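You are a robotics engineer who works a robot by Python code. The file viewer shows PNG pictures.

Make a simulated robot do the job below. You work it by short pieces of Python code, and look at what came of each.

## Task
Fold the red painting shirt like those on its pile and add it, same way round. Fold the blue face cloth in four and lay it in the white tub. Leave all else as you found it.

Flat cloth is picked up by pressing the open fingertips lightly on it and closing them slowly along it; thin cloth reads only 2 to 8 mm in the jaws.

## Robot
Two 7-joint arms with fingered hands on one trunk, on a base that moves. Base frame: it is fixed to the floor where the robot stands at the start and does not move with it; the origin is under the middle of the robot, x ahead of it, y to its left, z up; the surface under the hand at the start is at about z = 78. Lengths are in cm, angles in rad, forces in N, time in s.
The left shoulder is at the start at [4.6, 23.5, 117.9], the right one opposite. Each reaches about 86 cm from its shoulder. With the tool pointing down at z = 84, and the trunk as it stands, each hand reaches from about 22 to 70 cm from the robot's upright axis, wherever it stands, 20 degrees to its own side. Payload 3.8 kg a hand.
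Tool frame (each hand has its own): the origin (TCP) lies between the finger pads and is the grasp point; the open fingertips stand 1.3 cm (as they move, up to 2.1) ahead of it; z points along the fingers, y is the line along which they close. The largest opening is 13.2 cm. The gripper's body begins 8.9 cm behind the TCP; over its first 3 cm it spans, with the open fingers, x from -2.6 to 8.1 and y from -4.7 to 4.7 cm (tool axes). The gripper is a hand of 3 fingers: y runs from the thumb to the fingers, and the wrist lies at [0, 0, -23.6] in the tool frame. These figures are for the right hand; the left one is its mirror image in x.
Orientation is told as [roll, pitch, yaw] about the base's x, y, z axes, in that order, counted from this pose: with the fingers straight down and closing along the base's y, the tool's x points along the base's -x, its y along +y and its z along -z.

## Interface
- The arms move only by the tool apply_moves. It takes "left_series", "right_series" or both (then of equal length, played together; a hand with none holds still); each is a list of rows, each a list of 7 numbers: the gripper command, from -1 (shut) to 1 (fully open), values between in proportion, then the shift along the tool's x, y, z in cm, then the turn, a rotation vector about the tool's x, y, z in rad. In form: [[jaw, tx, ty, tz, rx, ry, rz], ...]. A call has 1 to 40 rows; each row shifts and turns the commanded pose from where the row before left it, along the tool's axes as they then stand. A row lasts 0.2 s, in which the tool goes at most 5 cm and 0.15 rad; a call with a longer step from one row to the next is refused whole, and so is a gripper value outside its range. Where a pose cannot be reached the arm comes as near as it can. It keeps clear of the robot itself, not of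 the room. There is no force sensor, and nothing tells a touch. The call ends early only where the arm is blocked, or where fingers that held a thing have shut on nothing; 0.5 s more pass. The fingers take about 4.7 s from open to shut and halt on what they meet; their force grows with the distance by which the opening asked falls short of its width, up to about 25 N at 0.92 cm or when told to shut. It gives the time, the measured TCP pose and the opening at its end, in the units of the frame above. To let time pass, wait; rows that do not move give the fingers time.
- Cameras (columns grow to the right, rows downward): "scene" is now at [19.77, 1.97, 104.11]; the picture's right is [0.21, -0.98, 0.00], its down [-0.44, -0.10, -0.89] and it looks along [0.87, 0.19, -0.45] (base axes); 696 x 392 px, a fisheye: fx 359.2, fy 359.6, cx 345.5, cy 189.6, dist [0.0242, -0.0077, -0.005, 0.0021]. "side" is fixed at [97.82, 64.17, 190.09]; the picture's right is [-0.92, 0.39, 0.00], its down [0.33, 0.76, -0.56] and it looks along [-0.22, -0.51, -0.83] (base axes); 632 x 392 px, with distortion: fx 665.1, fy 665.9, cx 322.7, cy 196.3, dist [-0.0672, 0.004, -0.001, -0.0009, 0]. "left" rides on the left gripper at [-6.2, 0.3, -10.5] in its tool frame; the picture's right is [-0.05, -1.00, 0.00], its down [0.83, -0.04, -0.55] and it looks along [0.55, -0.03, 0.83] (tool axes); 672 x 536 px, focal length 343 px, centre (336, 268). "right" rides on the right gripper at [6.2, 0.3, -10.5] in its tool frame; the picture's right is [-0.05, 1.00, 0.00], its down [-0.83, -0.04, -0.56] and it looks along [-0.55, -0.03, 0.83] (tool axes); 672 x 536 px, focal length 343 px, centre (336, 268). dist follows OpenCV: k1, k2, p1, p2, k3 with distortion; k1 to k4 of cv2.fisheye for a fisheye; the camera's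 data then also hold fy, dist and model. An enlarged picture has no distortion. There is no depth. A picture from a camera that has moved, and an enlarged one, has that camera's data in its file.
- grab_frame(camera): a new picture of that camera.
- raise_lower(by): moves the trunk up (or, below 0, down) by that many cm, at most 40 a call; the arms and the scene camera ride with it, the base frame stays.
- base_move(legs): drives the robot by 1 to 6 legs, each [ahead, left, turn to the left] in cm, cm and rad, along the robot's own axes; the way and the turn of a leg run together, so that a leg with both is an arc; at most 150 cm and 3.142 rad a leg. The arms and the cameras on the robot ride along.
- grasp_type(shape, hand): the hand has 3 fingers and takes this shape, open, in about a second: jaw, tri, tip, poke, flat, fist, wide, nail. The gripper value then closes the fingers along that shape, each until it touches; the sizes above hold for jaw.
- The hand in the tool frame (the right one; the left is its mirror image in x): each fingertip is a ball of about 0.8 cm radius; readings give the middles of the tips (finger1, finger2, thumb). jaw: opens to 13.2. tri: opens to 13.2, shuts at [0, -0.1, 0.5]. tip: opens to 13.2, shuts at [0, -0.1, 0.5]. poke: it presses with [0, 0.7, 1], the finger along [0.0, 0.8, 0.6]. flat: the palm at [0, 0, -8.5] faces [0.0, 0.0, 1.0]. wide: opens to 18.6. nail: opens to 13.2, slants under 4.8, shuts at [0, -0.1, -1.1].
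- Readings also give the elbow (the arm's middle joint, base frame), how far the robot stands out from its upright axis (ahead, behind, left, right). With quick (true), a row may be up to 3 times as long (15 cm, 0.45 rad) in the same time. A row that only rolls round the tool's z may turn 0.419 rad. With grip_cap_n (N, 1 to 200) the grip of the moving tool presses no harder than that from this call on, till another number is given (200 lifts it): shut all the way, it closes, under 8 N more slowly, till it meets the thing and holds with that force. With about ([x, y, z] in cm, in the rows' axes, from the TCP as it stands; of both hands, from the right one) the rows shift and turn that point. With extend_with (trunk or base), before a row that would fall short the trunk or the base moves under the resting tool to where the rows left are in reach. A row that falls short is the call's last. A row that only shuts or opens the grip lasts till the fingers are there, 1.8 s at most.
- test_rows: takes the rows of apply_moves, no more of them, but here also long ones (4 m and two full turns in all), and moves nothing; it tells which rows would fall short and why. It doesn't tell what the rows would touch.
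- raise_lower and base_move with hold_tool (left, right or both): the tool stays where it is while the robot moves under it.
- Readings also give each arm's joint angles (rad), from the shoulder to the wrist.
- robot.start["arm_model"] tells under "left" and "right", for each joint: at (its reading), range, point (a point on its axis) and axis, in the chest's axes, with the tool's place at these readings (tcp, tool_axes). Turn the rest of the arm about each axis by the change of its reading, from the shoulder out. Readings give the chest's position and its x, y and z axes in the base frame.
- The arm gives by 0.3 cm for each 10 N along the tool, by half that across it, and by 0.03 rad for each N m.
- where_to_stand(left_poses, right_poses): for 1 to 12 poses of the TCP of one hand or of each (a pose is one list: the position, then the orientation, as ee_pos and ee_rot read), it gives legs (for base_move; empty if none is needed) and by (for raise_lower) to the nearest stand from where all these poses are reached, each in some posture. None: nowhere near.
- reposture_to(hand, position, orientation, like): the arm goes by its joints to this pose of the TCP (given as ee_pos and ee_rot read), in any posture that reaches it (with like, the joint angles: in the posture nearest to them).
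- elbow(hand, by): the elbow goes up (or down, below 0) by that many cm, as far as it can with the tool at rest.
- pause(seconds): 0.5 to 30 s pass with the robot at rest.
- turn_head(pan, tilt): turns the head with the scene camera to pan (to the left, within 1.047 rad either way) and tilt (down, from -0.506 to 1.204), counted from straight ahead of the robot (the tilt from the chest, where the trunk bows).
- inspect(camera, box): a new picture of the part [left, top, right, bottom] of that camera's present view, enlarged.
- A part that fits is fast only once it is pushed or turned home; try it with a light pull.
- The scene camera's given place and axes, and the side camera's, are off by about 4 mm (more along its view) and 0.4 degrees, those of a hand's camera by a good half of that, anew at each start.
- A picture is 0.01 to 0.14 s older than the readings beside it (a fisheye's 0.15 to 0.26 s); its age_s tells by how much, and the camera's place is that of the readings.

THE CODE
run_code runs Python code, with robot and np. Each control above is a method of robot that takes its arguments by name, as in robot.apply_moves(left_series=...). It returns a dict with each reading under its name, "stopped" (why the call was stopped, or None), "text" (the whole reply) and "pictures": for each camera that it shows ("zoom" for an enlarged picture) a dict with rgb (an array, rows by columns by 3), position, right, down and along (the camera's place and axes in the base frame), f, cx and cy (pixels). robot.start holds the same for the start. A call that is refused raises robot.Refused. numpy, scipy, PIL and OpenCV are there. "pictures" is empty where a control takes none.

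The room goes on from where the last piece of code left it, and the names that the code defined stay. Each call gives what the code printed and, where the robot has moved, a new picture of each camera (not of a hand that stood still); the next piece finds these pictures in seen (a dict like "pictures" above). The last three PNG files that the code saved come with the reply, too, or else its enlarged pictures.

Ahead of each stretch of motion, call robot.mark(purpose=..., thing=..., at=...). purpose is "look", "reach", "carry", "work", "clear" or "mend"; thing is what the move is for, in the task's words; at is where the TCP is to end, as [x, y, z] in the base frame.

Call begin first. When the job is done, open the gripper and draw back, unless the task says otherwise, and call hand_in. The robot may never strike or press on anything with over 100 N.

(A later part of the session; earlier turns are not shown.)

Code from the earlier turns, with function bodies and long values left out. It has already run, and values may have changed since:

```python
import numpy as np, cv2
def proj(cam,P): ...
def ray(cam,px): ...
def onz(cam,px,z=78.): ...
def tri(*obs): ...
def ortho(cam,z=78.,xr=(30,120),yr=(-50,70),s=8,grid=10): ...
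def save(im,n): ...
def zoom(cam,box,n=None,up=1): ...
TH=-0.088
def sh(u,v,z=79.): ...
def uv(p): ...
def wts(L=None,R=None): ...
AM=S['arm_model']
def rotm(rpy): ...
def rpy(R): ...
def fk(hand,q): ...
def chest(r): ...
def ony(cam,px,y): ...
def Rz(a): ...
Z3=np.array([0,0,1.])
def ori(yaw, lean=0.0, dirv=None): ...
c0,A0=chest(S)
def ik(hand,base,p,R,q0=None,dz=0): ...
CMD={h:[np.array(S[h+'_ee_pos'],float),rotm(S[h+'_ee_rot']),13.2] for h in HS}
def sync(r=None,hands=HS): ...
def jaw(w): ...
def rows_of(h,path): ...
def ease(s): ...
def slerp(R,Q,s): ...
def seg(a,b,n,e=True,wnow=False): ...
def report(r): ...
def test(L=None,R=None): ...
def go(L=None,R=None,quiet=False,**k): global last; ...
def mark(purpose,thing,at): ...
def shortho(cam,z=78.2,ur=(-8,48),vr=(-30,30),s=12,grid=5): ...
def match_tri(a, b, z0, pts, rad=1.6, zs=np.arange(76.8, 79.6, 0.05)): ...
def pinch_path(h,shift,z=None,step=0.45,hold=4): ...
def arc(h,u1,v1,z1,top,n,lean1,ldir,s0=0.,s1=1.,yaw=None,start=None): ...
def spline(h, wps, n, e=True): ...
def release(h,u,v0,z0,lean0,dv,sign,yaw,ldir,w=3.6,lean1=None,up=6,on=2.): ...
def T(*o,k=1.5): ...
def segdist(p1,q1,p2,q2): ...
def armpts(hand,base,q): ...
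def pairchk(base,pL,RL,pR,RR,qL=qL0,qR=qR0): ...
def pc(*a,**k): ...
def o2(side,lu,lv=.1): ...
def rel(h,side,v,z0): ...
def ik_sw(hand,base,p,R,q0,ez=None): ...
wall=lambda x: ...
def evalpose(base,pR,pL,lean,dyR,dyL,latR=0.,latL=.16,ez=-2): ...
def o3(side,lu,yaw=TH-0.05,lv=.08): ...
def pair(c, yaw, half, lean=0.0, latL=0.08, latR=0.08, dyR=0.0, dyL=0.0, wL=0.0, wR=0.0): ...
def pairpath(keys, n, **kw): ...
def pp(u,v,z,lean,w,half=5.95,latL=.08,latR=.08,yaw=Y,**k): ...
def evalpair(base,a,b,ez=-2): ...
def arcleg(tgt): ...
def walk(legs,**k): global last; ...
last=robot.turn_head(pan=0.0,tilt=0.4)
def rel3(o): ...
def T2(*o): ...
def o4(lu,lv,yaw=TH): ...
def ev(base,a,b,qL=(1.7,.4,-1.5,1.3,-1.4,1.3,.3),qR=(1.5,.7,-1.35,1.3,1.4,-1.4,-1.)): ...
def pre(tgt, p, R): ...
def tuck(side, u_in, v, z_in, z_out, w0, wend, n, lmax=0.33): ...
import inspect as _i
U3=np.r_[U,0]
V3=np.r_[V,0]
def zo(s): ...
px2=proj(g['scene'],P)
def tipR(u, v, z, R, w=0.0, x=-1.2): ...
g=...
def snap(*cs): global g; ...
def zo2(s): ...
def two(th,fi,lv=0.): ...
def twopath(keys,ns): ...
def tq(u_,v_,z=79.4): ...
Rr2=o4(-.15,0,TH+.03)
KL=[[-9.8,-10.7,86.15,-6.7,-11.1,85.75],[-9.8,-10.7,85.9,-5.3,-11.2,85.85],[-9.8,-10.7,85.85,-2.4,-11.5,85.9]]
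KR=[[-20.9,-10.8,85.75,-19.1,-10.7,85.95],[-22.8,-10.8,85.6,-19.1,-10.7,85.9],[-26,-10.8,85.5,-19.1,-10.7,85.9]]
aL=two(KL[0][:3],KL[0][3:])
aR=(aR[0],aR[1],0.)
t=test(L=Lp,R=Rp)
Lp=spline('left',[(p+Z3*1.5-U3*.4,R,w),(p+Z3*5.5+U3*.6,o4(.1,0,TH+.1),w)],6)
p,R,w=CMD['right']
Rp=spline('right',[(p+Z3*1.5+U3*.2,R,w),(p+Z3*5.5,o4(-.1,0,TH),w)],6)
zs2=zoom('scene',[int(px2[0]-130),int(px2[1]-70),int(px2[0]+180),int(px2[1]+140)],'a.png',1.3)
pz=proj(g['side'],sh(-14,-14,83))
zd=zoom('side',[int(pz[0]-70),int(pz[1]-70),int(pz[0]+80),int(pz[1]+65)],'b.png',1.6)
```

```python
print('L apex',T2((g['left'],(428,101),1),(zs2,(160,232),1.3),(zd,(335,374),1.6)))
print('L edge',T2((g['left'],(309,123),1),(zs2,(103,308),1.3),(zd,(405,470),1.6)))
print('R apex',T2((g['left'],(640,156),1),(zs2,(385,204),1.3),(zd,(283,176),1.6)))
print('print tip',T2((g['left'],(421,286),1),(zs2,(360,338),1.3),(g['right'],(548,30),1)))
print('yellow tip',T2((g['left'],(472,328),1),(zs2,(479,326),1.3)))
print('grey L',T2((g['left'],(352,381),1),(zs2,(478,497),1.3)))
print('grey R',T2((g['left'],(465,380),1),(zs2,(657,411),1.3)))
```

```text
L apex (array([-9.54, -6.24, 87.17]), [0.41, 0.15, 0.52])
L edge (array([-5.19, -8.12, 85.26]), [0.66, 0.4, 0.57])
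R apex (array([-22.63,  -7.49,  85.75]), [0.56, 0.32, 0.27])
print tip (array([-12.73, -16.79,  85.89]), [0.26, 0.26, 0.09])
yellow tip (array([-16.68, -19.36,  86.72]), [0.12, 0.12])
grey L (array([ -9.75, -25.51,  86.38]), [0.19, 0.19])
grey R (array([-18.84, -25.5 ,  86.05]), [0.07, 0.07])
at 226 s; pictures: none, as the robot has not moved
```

```python
K=[[-13.3,-9.2,89.3,-8.3,-9.6,89.0],[-12.9,-9.2,86.8,-7.7,-9.6,86.35],[-12.9,-9.2,86.8,-7.7,-9.6,86.35],[-12.4,-9.2,92.3,-7.2,-9.6,91.8]]
a=two(K[0][:3],K[0][3:])
Lp=spline('left',[a],5)+twopath(K,[4,2,5])
p,R,w=CMD['right']; Rp=seg((p,R,w),(p-U3*1.5+Z3*2,R,w),5)
t=test(L=Lp,R=Rp+Rp[-1:]*11)
if 'every row' in t['text']:
    mark('work','red painting shirt',Lp[9][0]); go(L=Lp,R=Rp)
snap(); zs2=zoom('scene',[int(px2[0]-130),int(px2[1]-70),int(px2[0]+180),int(px2[1]+140)],'a.png',1.3)
save(np.hstack([shortho(g['left'],86,(-32,4),(-32,2),16),shortho(g['right'],86,(-32,4),(-32,2),16)]),'c.png')
pz=proj(g['side'],sh(-11,12,79)); zb=zoom('side',[int(pz[0]-70),int(pz[1]-50),int(pz[0]+70),int(pz[1]+50)],'b.png',1.6)
```

```text
every row is in reach
left fingertips at the last pose, as now bent (base frame): [[68.0, -9.4, 91.6], [65.6, -9.3, 91.6], [66.7, -16.7, 92.4]]
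right fingertips at the last pose, as now bent (base frame): [[63.3, -23.4, 93.5], [65.7, -23.6, 93.5], [63.9, -30.3, 92.9]]
t 229.4 stopped None base [23.13, 18.2, -0.601] chest [23.77, 17.74, 116.35] out [65.0, 28.0, 33.0, 40.0]
  left [ 66.79 -12.93  92.48] err [ 0.01 -0.14 -0.02] rot err [ 0.5 -0.2 -0.1] w 3.63 elbow [68.7, 18.69, 120.81] q [ 1.85  0.56 -1.51  1.33 -1.43  1.3   0.16] 
      tips [[-1.23, 2.53, 0.47], [1.24, 2.57, 0.51], [0.02, -2.76, 0.46]]
  right [ 64.23 -26.93  93.63] err [ 0.05  0.01 -0.02] rot err [ 0.3  0.4 -0.5] w 5.19 elbow [34.2, -29.6, 116.1] q [ 1.62  0.72 -1.15  1.1   1.59 -1.6  -1.37] 
      tips [[1.19, 3.48, 0.5], [-1.18, 3.44, 0.52], [-0.02, -3.44, 0.34]]
at 229 s; pictures: scene, right, left, side, a.png, c.png, b.png
```

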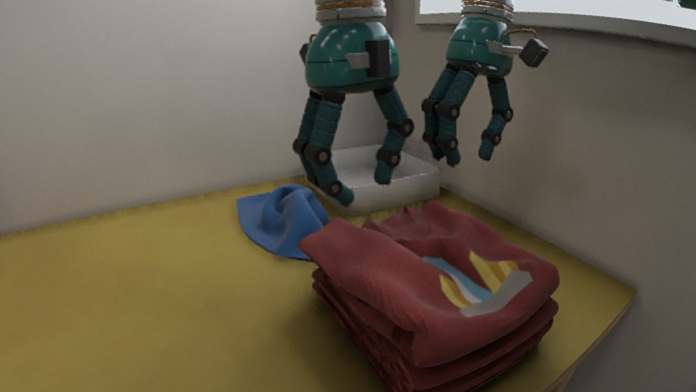

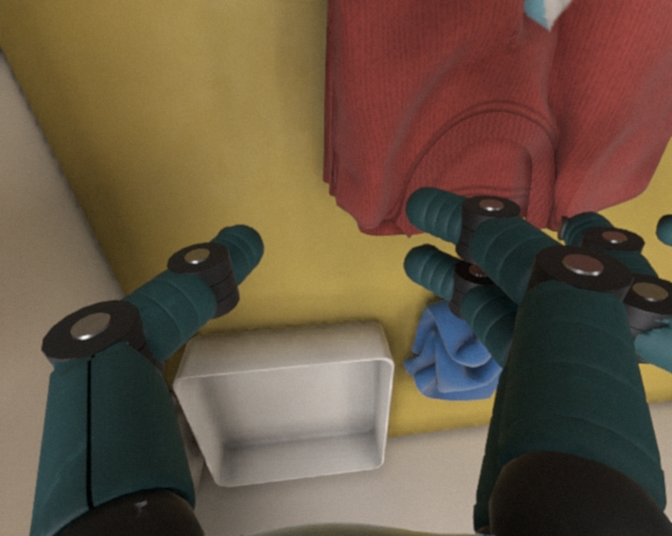

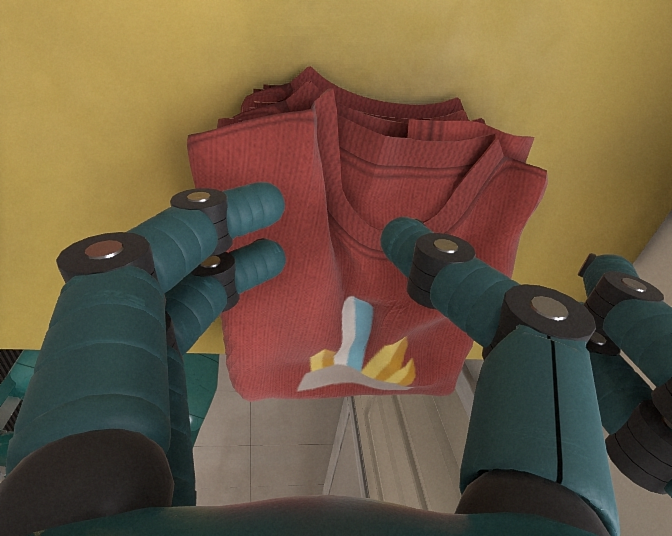

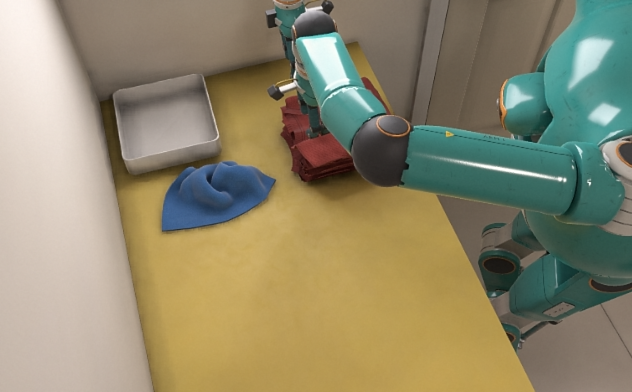

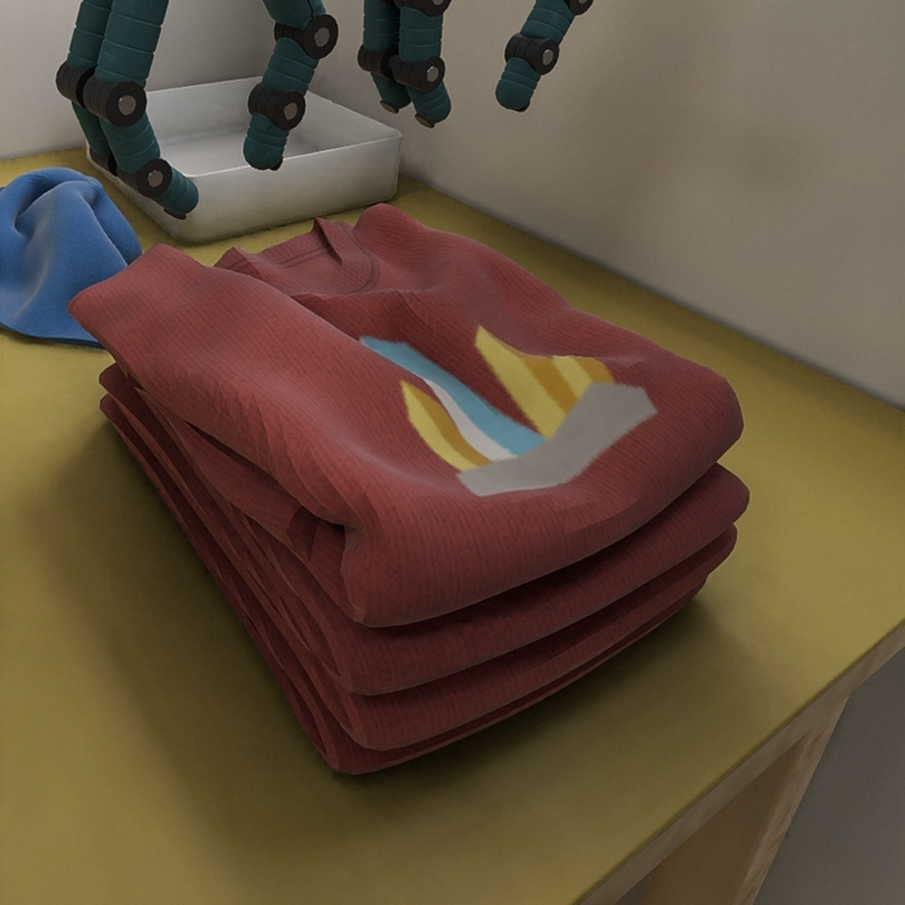

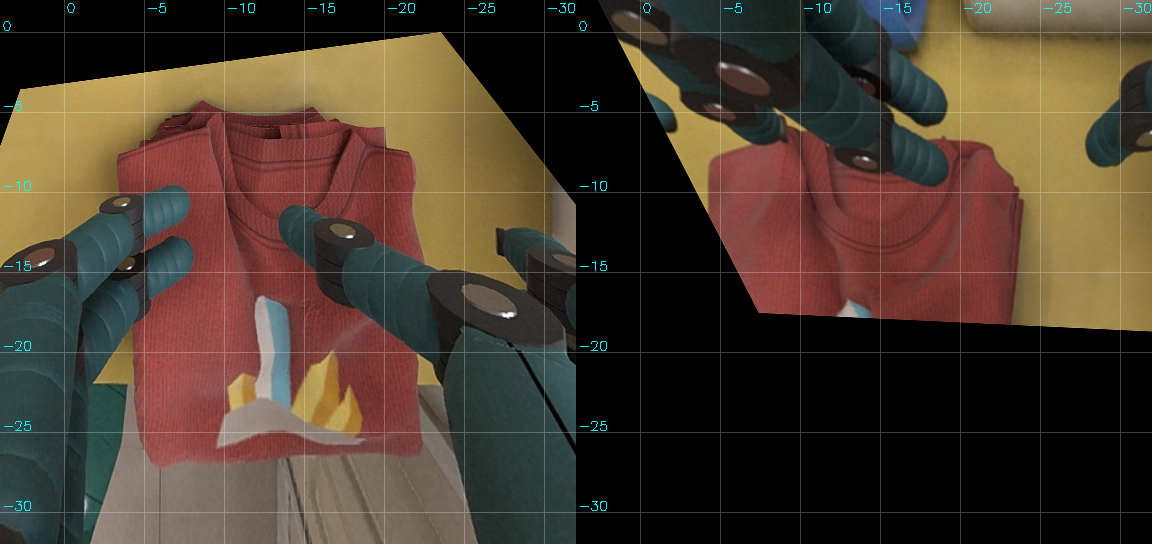

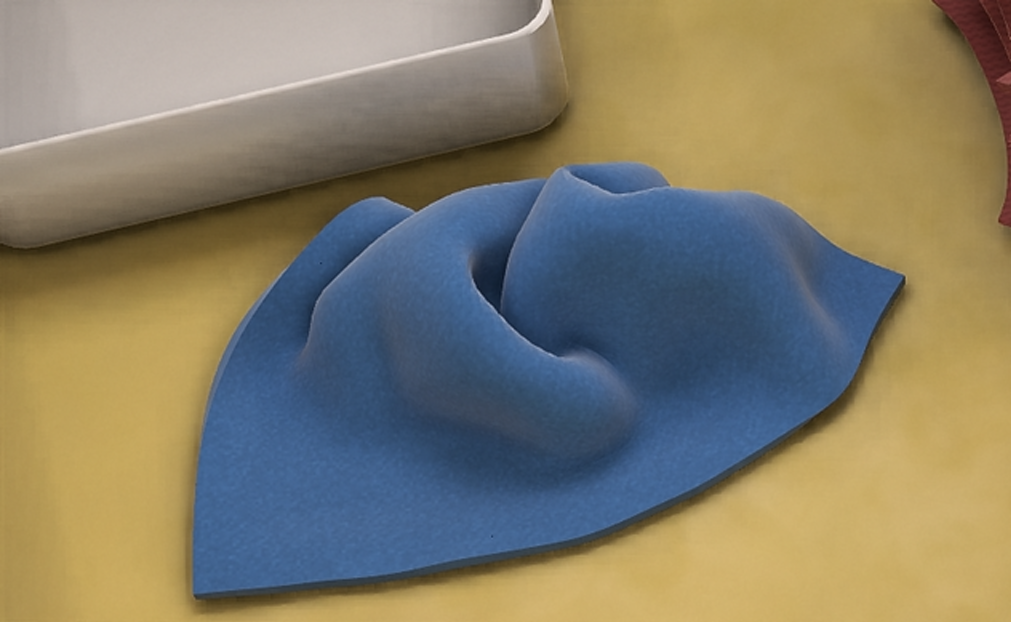

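```python
save(shortho(zb,78.4,(-24,4),(-6,30),26),'a.png')
pb=proj(g['scene'],sh(-11,12,79)); zsb=zoom('scene',[int(pb[0]-65),int(pb[1]-45),int(pb[0]+65),int(pb[1]+50)],'b.png',1.5)
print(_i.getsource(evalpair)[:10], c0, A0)
for n,p_ in dict(A=(194,594),B=(904,277)).items(): print(n,onz(zb,np.array(p_)/1.6,78.4),uv(onz(zb,np.array(p_)/1.6,78.4)))
```

```text
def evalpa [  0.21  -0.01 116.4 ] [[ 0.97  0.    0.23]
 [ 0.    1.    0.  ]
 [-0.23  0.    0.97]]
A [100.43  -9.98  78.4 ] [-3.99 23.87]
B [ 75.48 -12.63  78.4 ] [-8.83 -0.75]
at 229 s; pictures: a.png, b.png
```

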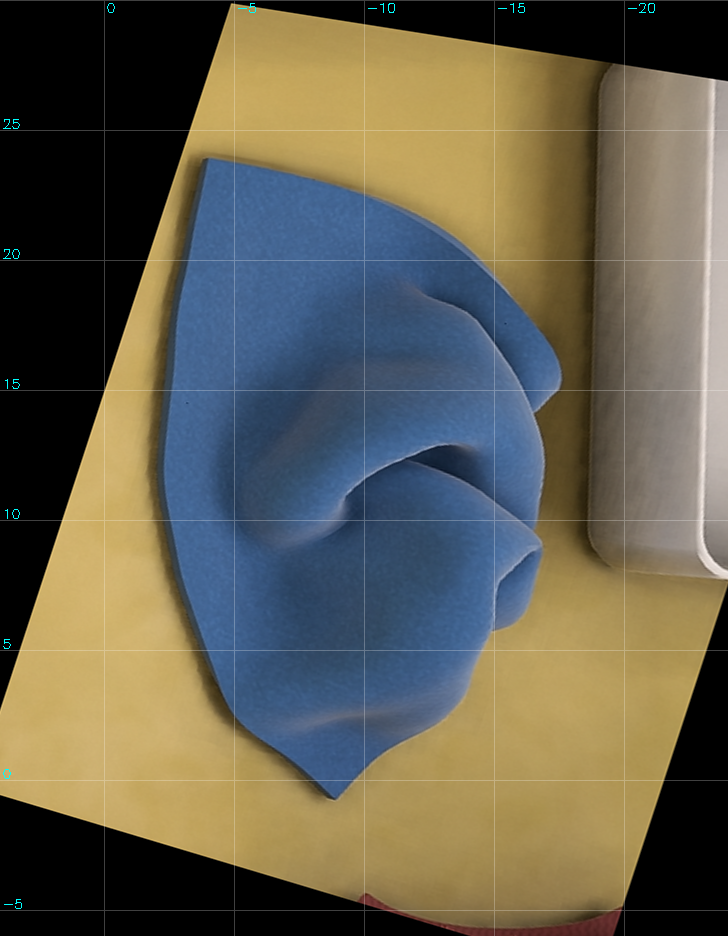

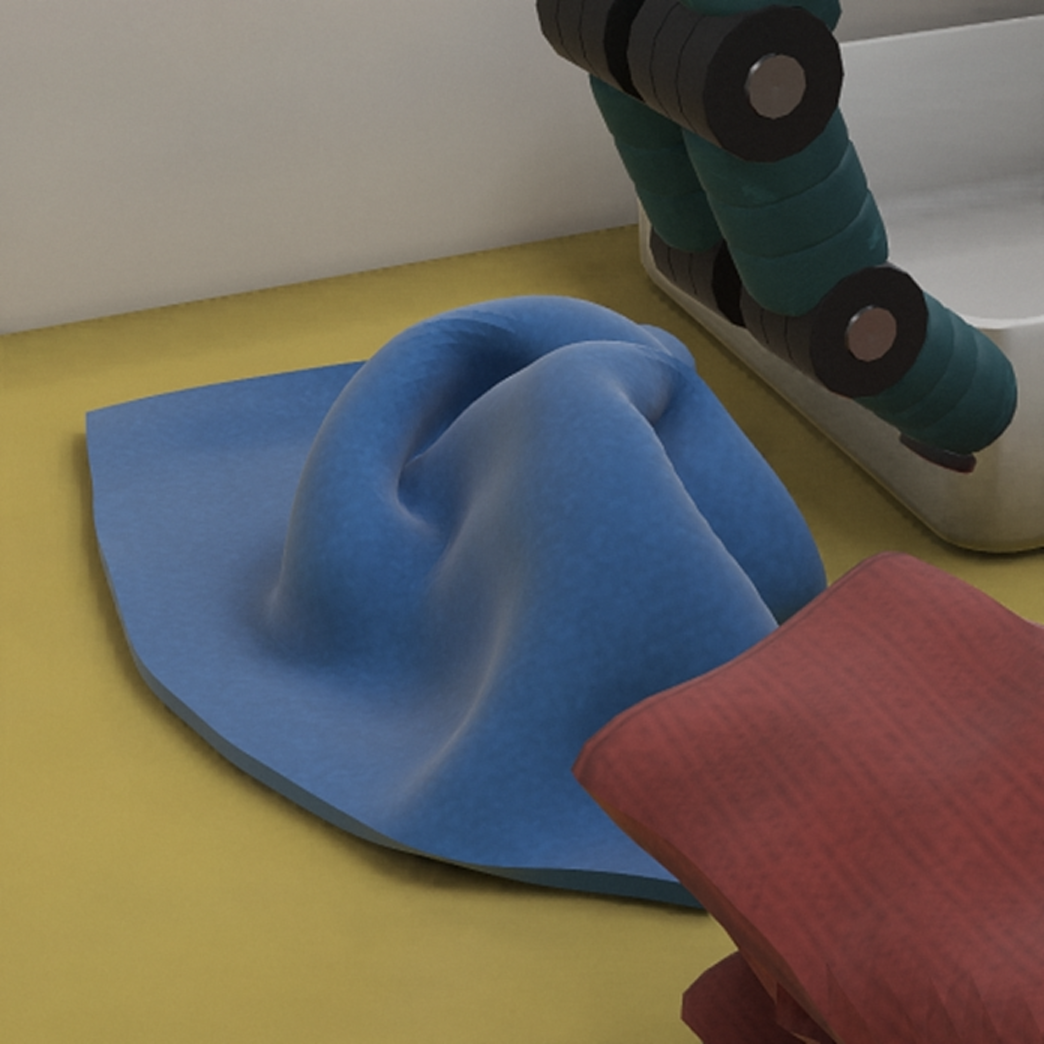

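```python
zr=zoom('side',[440,0,632,392],'a.png',1.3)
im=cv2.resize(zr['rgb'],None,fx=1.3,fy=1.3)
b=np.array(last['robot x, y, heading']); Bm=Rz(b[2])
for z,col in ((78,(255,0,0)),(88,(255,255,0)),(30,(0,0,255))):
    for ah in (0,10,20,28):
        pts=[proj(zr,np.r_[b[:2],0]+Bm@np.array([ah,l,z]))*1.3 for l in (-15,0,15)]
        cv2.polylines(im,[np.int32(pts)],False,col,1); cv2.circle(im,tuple(np.int32(pts[1])),3,col,-1)
save(im,'a.png')
def corner(C,e1,e2,a,o,span,zf,zt,lv=0.):
    C,e1,e2=map(np.array,(C,e1,e2)); f=C+a*e1+o*e2; t=f+span*e2
    return two((t[0],t[1],zt),(f[0],f[1],zf),lv)
cA=((-4.0,23.9),(.14,-.99),(-.99,-.14)); cB=((-8.85,-.75),(.75,.66),(-.66,.75))
pA=corner(*cA,2.2,.4,4.8,79,79.1,-.08); pB=corner(*cB,2.2,.4,4.8,79,79.1,0)
print(pA[0],pB[0])
for base in [(35,12,-.55),(36,12,-.55),(35,10,-.5),(33,10,-.6),(34,8,-.5),(32,8,-.6),(35,8,-.45),(30,8,-.7),(33,12,-.7)]:
    print(base,ev(base,pA[:2],pB[:2]))
```

```text
[ 97.65 -12.2   79.5 ] [ 78.99 -13.15  79.5 ]
(35, 12, -0.55) {'eL': 0.04, 'eR': 0.0, 'elR': 1.23, 'elL': 0.19, 'q7': -1.71, 'gap': 9.56, 'd': 13.09}
(36, 12, -0.55) {'eL': 0.0, 'eR': 0.0, 'elR': 1.29, 'elL': 0.48, 'q7': -1.68, 'gap': 8.78, 'd': 14.7}
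(35, 10, -0.5) {'eL': 0.0, 'eR': 0.0, 'elR': 1.3, 'elL': 0.28, 'q7': -1.63, 'gap': 7.55, 'd': 13.26}
(33, 10, -0.6) {'eL': 0.0, 'eR': 0.0, 'elR': 1.02, 'elL': 0.53, 'q7': -1.8, 'gap': 11.67, 'd': 14.46}
(34, 8, -0.5) {'eL': 0.0, 'eR': 0.0, 'elR': 1.24, 'elL': 0.46, 'q7': -1.62, 'gap': 7.46, 'd': 13.92}
(32, 8, -0.6) {'eL': 0.0, 'eR': 0.0, 'elR': 0.93, 'elL': 0.61, 'q7': -1.81, 'gap': 11.89, 'd': 14.51}
(35, 8, -0.45) {'eL': 0.0, 'eR': 0.0, 'elR': 1.36, 'elL': 0.33, 'q7': -1.55, 'gap': 5.77, 'd': 13.29}
(30, 8, -0.7) {'eL': 0.0, 'eR': 0.0, 'elR': 0.36, 'elL': 0.71, 'q7': -2.14, 'gap': 20.88, 'd': 14.73}
(33, 12, -0.7) {'eL': 0.0, 'eR': 0.0, 'elR': 0.82, 'elL': 0.7, 'q7': -1.96, 'gap': 15.94, 'd': 15.35}
at 229 s; pictures: a.png
```

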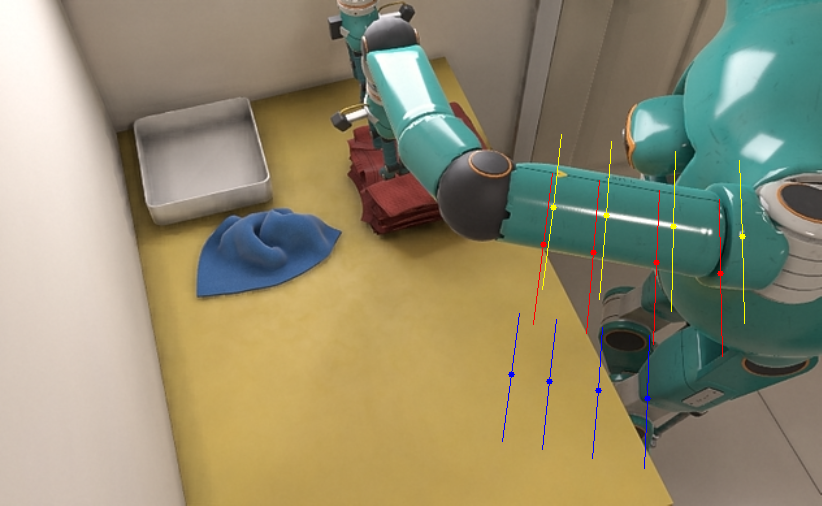

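```python
B1=(32.5,8,-0.6)
pA=corner(*cA,2.2,.4,5.0,79,79.1,-.06); pB=corner(*cB,2.2,.4,5.0,79,79.15,0)
hl=pre(B1,pA[0]+Z3*9.5+np.array([-1.5,1,0]),pA[1]); hr=pre(B1,pB[0]+Z3*11.5,pB[1])
Lp=spline('left',[(hl[0],hl[1],pA[2])],14)
Rp=[tuple(CMD['right'])]*2+spline('right',[(hr[0],hr[1],pB[2])],12)
t=test(L=Lp,R=Rp)
if 'every row' in t['text']:
    mark('reach','blue face cloth',pB[0]); go(L=Lp,R=Rp)
    e=np.array(last['right_elbow']); print('gap after',e[1]-10.2-7.5-wall(e[0]+9.4)); print(arcleg(B1))
```

```text
every row is in reach
left fingertips at the last pose, as now bent (base frame): [[88.5, 0.9, 88.5], [86.2, 1.5, 88.4], [86.2, -3.9, 88.7]]
right fingertips at the last pose, as now bent (base frame): [[66.5, -1.4, 90.5], [68.3, 0.3, 90.5], [72.1, -5.6, 90.8]]
t 232.7 stopped None base [23.14, 18.2, -0.601] chest [23.79, 17.74, 116.32] out [71.0, 28.0, 41.0, 31.0]
  left [86.75 -1.26 88.99] err [ 0.01 -0.1  -0.01] rot err [0.4 0.3 0.1] w 3.47 elbow [71.8, 25.51, 117.91] q [ 1.7   0.76 -1.52  1.   -1.44  1.33 -0.61] 
      tips [[-1.15, 2.42, 0.53], [1.18, 2.45, 0.55], [-0.01, -2.51, 0.42]]
  right [69.71 -3.03 91.06] err [0.05 0.04 0.04] rot err [-0.2 -0.2 -0.1] w 3.35 elbow [43.51, -17.71, 115.51] q [ 1.75  0.27 -1.27  1.16  1.47 -1.55 -1.69] 
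      tips [[1.18, 2.42, 0.5], [-1.14, 2.35, 0.48], [-0.03, -2.59, 0.29]]
gap after 8.781530000000004
[13.4860601453366, -3.1266272126949484, 0.0010000000000000009]
at 233 s; pictures: scene, right, left, side
```

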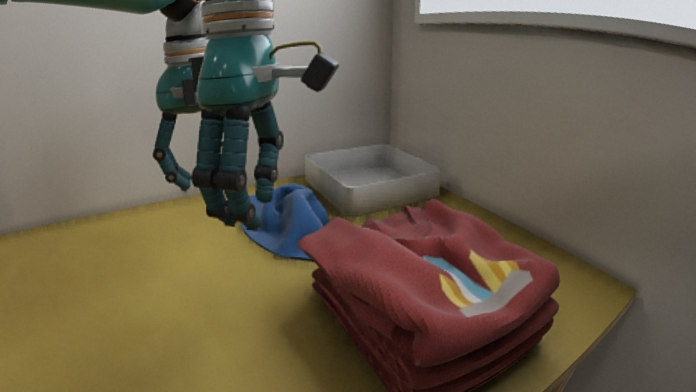

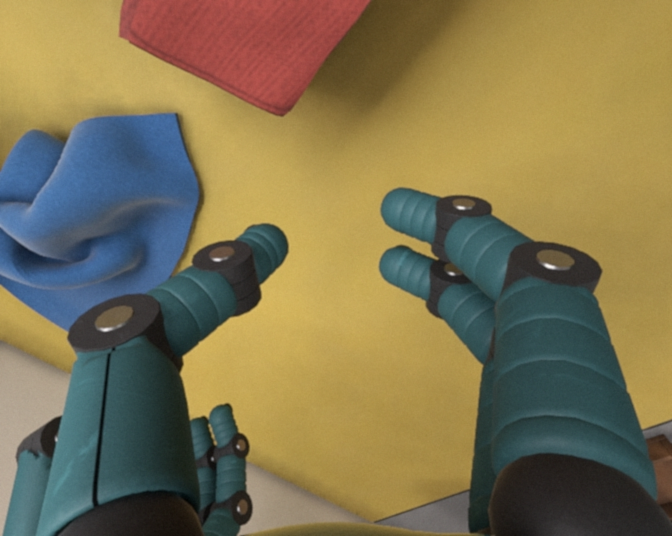

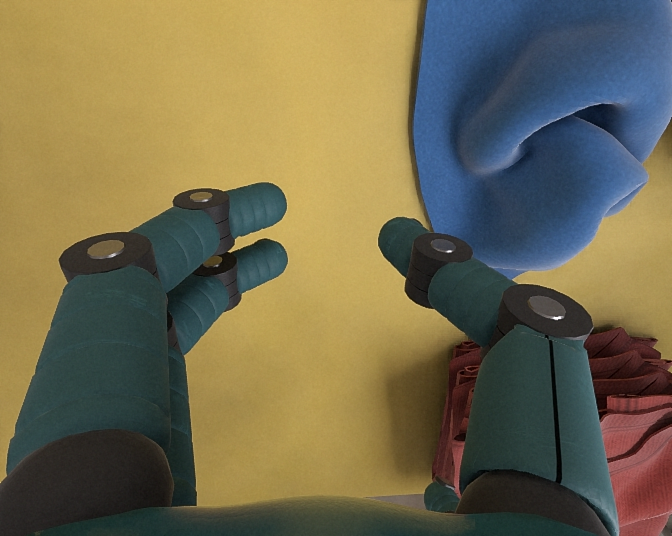

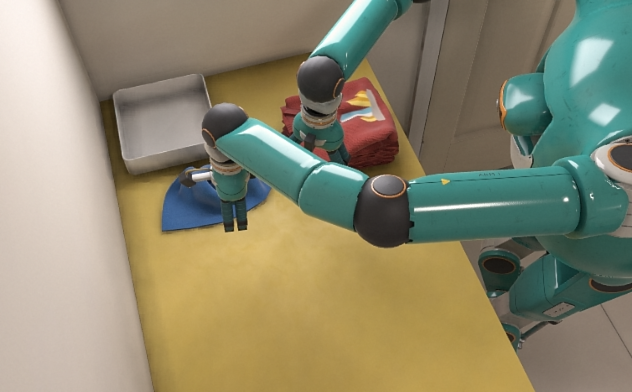

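```python
walk([arcleg(B1)])
e=np.array(last['right_elbow']); print('gap',e[1]-7.5-wall(e[0]))
snap()
save(np.hstack([shortho(g['left'],78.35,(-18,4),(12,30),28,grid=2),shortho(g['right'],78.35,(-20,2),(-8,10),28,grid=2)]),'a.png')
```

```text
[[13.4860601453366, -3.1266272126949484, 0.0010000000000000009]] []
t 234.6 stopped None base [33.4, 7.66, -0.602] chest [33.33, 7.45, 116.34] out [70.0, 28.0, 41.0, 31.0]
  left [ 96.29 -11.62  89.06] err [  9.55 -10.46   0.06] rot err [0.1 0.1 0.1] w 3.43 elbow [81.39, 15.11, 117.91] q [ 1.7   0.76 -1.52  1.   -1.44  1.33 -0.61] 
      tips [[-1.15, 2.42, 0.53], [1.18, 2.45, 0.55], [-0.01, -2.51, 0.42]]
  right [ 79.24 -13.35  91.09] err [  9.58 -10.28   0.07] rot err [ 0.   0.  -0.3] w 3.39 elbow [53.0, -28.1, 115.52] q [ 1.75  0.27 -1.27  1.16  1.48 -1.55 -1.7 ] 
      tips [[1.18, 2.42, 0.5], [-1.14, 2.35, 0.48], [-0.03, -2.59, 0.29]]
gap 8.598999999999997
at 235 s; pictures: scene, right, left, side, a.png
```

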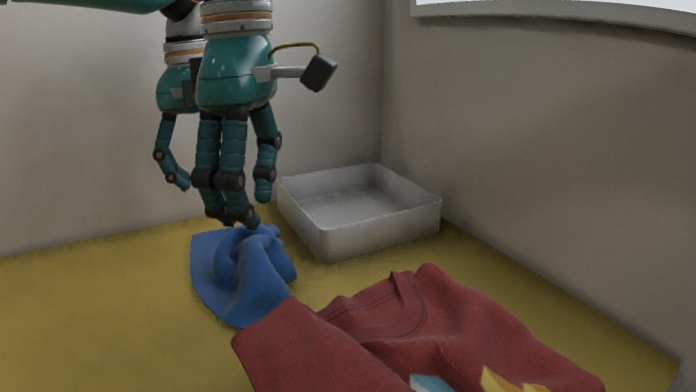

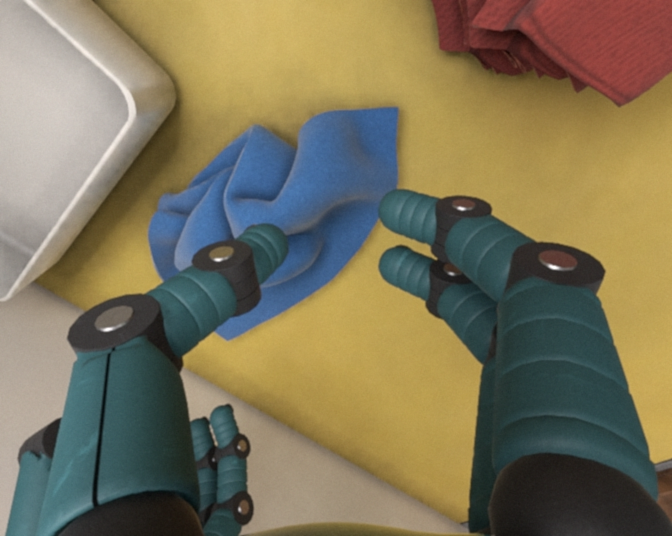

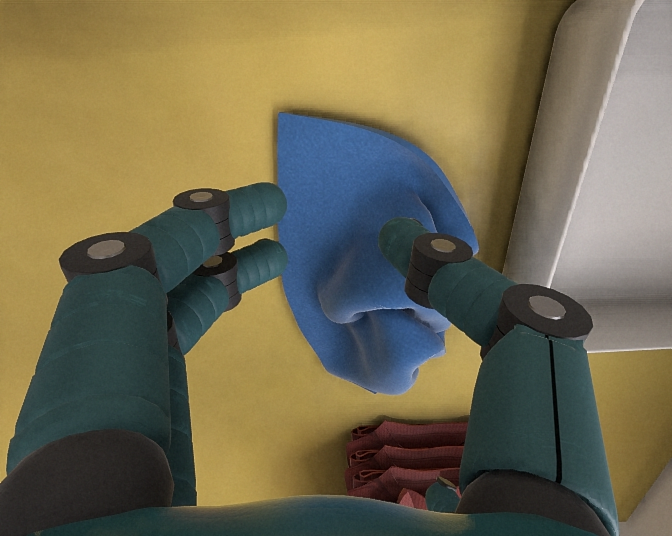

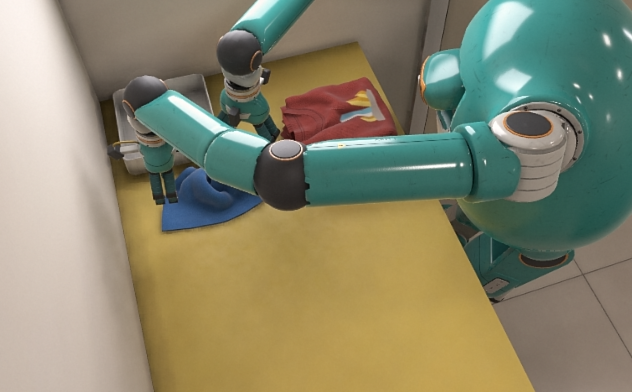

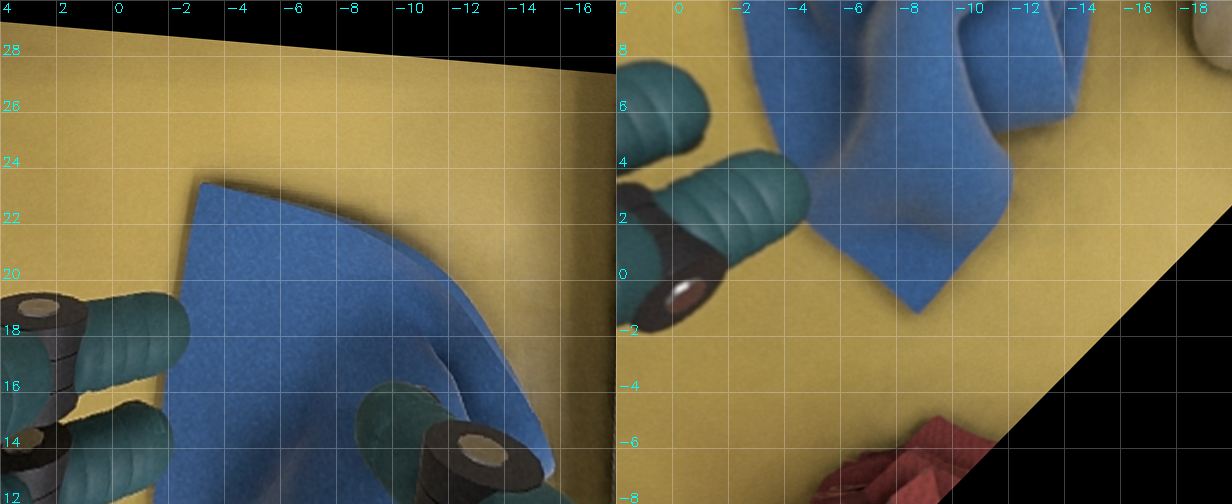

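```python
cA=((-3.2,23.45),(.17,-.985),(-.985,-.17)); cB=((-8.75,-1.15),(.76,.65),(-.65,.76))
pA=corner(*cA,2.2,.4,5.0,79.0,79.0,-.04); pB=corner(*cB,2.1,.4,5.0,78.9,79.0,0)
Lp=spline('left',[(pA[0]+Z3*3,pA[1],pA[2]),pA],10); Rp=spline('right',[(pB[0]+Z3*4,pB[1],pB[2]),pB],10)
t=test(L=Lp,R=Rp)
if 'every row' in t['text']:
    mark('reach','blue face cloth',pB[0]); go(L=Lp,R=Rp)
    e=np.array(last['right_elbow']); print('gap',e[1]-7.5-wall(e[0]))
```

```text
every row is in reach
left fingertips at the last pose, as now bent (base frame): [[99.0, -9.4, 79.0], [96.7, -8.7, 78.9], [96.6, -13.9, 79.0]]
right fingertips at the last pose, as now bent (base frame): [[76.1, -12.3, 78.8], [77.8, -10.6, 78.8], [80.5, -15.0, 79.0]]
t 237.0 stopped None base [33.41, 7.64, -0.604] chest [33.23, 7.45, 116.37] out [72.0, 28.0, 37.0, 31.0]
  left [ 97.19 -11.41  79.67] err [-0.   -0.03  0.22] rot err [-0.5 -0.1 -0.3] w 3.47 elbow [79.89, 12.19, 112.01] q [ 1.56  0.61 -1.53  0.75 -1.46  1.23 -0.77] 
      tips [[-1.15, 2.42, 0.53], [1.11, 2.38, 0.46], [-0.01, -2.51, 0.42]]
  right [ 78.73 -13.21  79.84] err [ 0.12 -0.1   0.44] rot err [-0.5 -0.8 -0. ] w 3.43 elbow [52.5, -26.61, 109.09] q [ 1.58  0.19 -1.35  1.06  1.35 -1.39 -1.75] 
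      tips [[1.18, 2.42, 0.5], [-1.14, 2.35, 0.48], [0.05, -2.43, 0.31]]
gap 10.0475
at 237 s; pictures: scene, right, left, side
```

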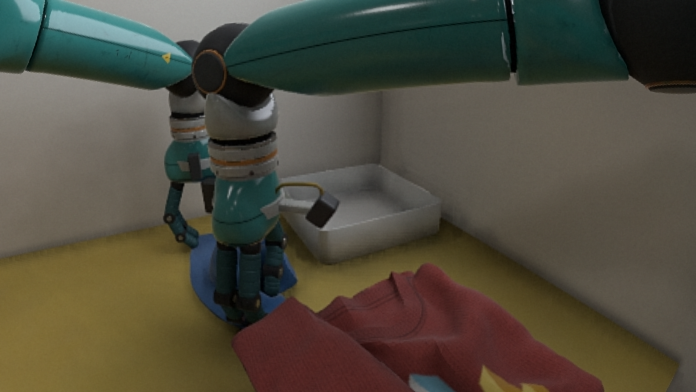

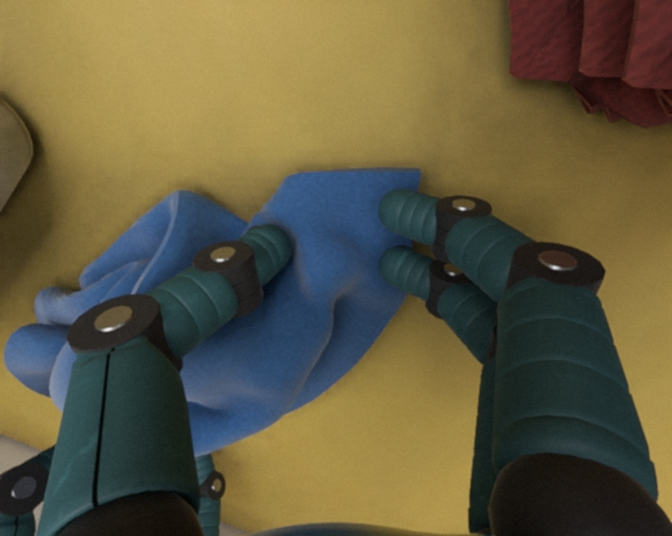

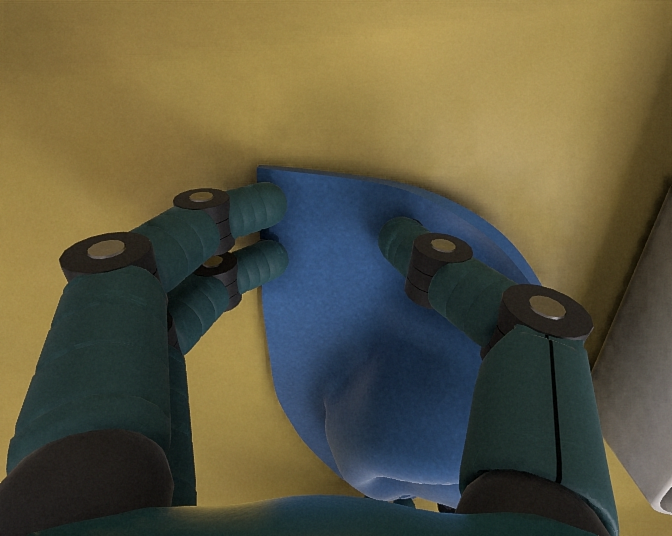

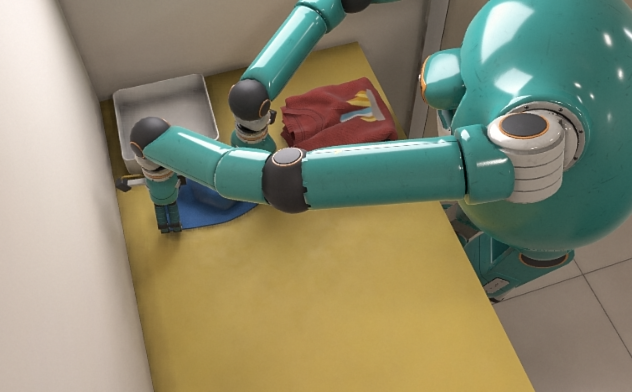

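```python
def pinch(h,z,frac=.8):
    p,R,w=CMD[h]; s=-R[:,1]*w/2*frac; s[2]=0
    return pinch_path(h,s,z,step=.42,hold=3)
Lp=pinch('left',79.47); Rp=pinch('right',79.65)
mark('work','blue face cloth',Rp[-1][0]); go(L=Lp,R=Rp)
```

```text
t 239.3 stopped None base [33.41, 7.64, -0.602] chest [33.35, 7.43, 116.35] out [72.0, 28.0, 36.0, 31.0]
  left [ 96.92 -12.65  79.54] err [0.06 0.01 0.07] rot err [-0.3  0.  -0.3] w 1.13 elbow [79.2, 10.88, 111.69] q [ 1.57  0.56 -1.53  0.69 -1.46  1.23 -0.78] 
      tips [[-1.19, 1.03, 0.44], [1.23, 0.98, 0.34], [0.0, -0.63, -0.03]]
  right [ 79.53 -13.98  79.72] err [-0.    0.07  0.07] rot err [-0.2  0.1  0.2] w 1.05 elbow [52.69, -26.21, 108.99] q [ 1.58  0.17 -1.34  0.99  1.36 -1.39 -1.8 ] 
      tips [[1.2, 0.78, 0.23], [-1.15, 1.08, 0.45], [0.05, -0.6, 0.07]]
at 239 s; pictures: scene, right, left, side
```

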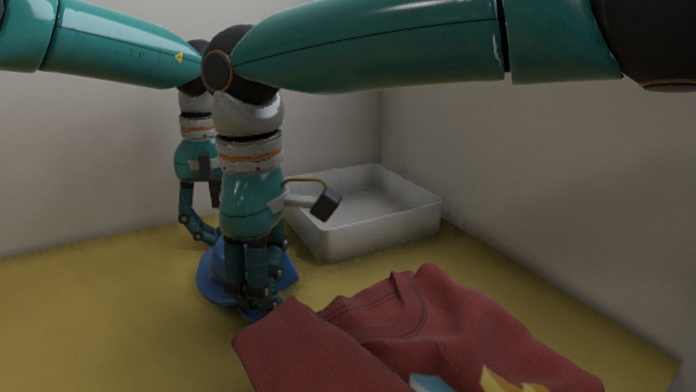

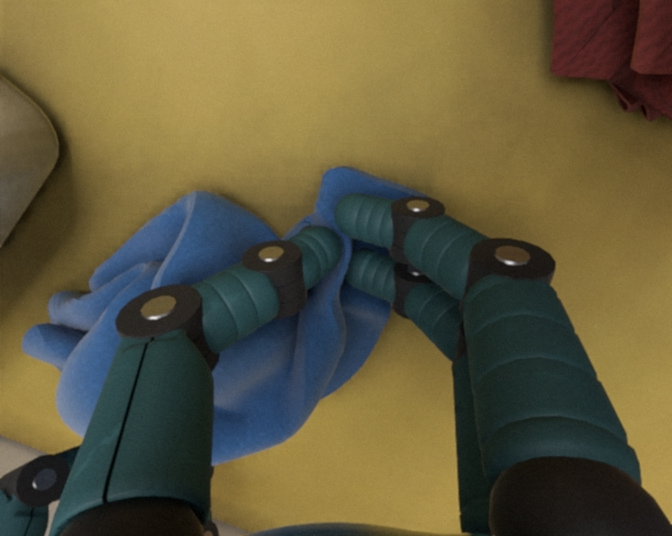

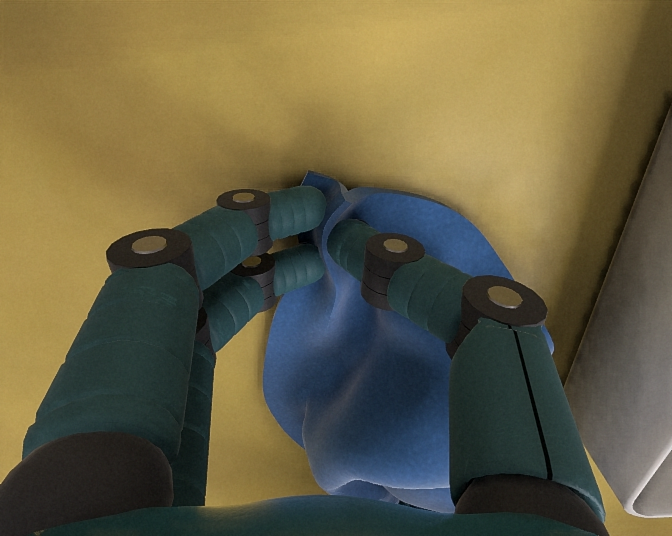

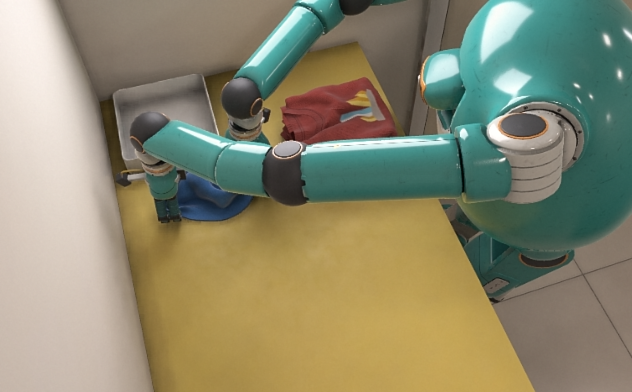

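```python
print(np.array(AM['right']['range']).round(2))
l1,r1=pair((88,-10.5,88),.25,10.2,.08,.03,.03,dyL=-.2,dyR=.35)
l2,r2=pair((86.5,-7,107),.55,11.2,.3,.03,.03)
Lp=spline('left',[l1,l2],18); Rp=spline('right',[r1,r2],18)
print([round(np.linalg.norm(a[0]-b[0]),1) for a,b in zip(Lp,Rp)])
t=test(L=Lp,R=Rp)
if 'every row' in t['text']:
    mark('work','blue face cloth',Rp[-1][0]); go(L=Lp,R=Rp)
    e=np.array(last['right_elbow']); print('gap',e[1]-7.5-wall(e[0]))
```

```text
[[-1.15  2.97]
 [-0.4   2.57]
 [-2.57  2.57]
 [ 0.03  2.51]
 [-2.86  2.86]
 [-2.01  2.01]
 [-3.    3.  ]]
[np.float64(17.7), np.float64(18.1), np.float64(18.6), np.float64(19.1), np.float64(19.6), np.float64(20.1), np.float64(20.5), np.float64(20.9), np.float64(21.3), np.float64(21.6), np.float64(21.9), np.float64(22.1), np.float64(22.3), np.float64(22.4), np.float64(22.4), np.float64(22.5), np.float64(22.4), np.float64(22.4)]
every row is in reach
left fingertips at the last pose, as now bent (base frame): [[96.7, 0.2, 106.3], [94.6, -1.0, 106.5], [96.5, -1.7, 107.2]]
right fingertips at the last pose, as now bent (base frame): [[75.6, -12.9, 106.4], [77.5, -11.4, 106.3], [77.3, -13.3, 107.2]]
t 243.4 stopped None base [33.41, 7.64, -0.602] chest [33.43, 7.36, 116.25] out [61.0, 28.0, 54.0, 30.0]
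  left [ 95.99  -1.27 107.04] err [-0.06 -0.12  0.04] rot err [-0.   0.4 -0.1] w 1.05 elbow [80.51, 32.1, 126.6] q [ 1.85  1.34 -1.38  1.56 -1.33  1.35  0.21] 
      tips [[-1.2, 0.9, 0.35], [1.09, 0.88, 0.24], [0.04, -0.73, 0.1]]
  right [ 77.   -12.88 107.01] err [ 0.05 -0.03  0.01] rot err [0.3 0.1 0.5] w 0.82 elbow [52.09, -28.51, 124.91] q [ 2.    0.38 -1.18  1.42  1.46 -1.77 -1.28] 
      tips [[1.19, 0.74, 0.45], [-1.15, 1.02, 0.4], [0.01, -0.56, 0.11]]
gap 8.113469999999992
at 243 s; pictures: scene, right, left, side
```

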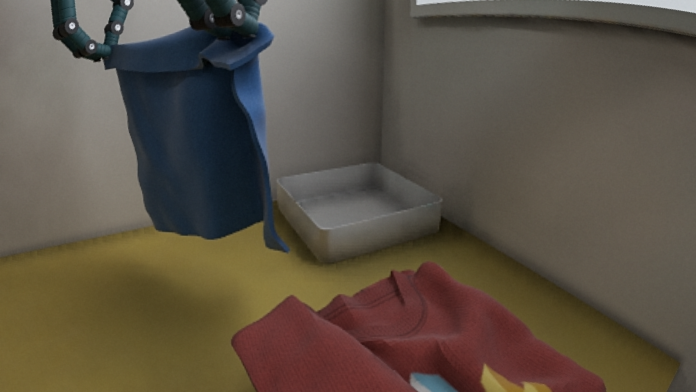

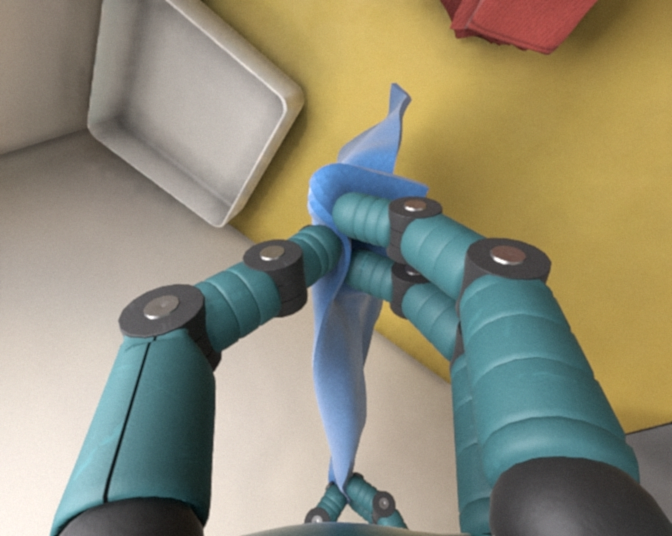

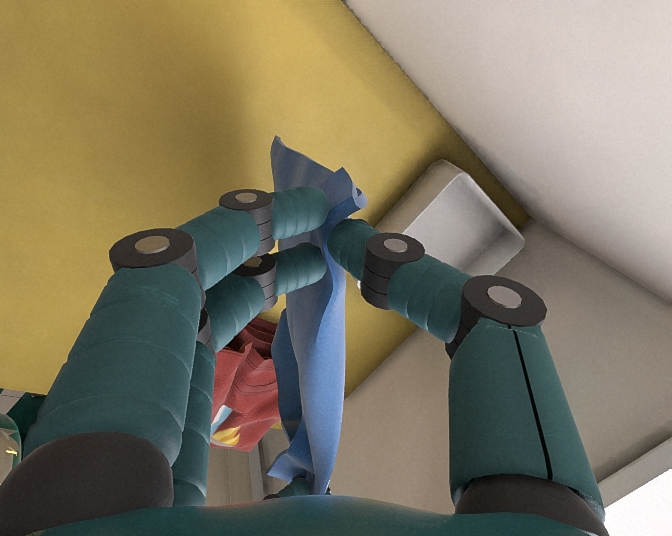

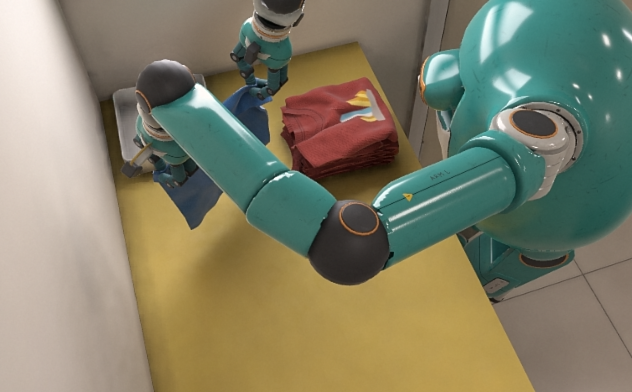

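```python
B2=(22,14,-0.09)
mark('carry','blue face cloth',(70,17,107)); walk([arcleg(B2)])
snap()
```

```text
[[-13.03260684505643, 2.136789205126081, 0.512]] []
t 245.7 stopped None base [21.62, 14.0, -0.086] chest [21.95, 13.92, 116.26] out [61.0, 28.0, 54.0, 30.0]
  left [ 80.67  37.14 107.12] err [-15.38  38.29   0.12] rot err [-0.2  0.2 51. ] w 1.01 elbow [50.91, 58.59, 126.61] q [ 1.85  1.35 -1.38  1.56 -1.33  1.35  0.21] 
      tips [[-1.2, 0.9, 0.35], [1.09, 0.88, 0.24], [0.04, -0.73, 0.1]]
  right [ 69.79  17.66 107.09] err [-7.16 30.51  0.09] rot err [ 0.3 -0.1 51.6] w 0.78 elbow [55.9, -8.22, 124.99] q [ 2.01  0.38 -1.18  1.43  1.46 -1.77 -1.28] 
      tips [[1.25, 0.86, 0.27], [-1.18, 0.83, 0.42], [0.01, -0.56, 0.11]]
at 246 s; pictures: scene, right, left, side
```

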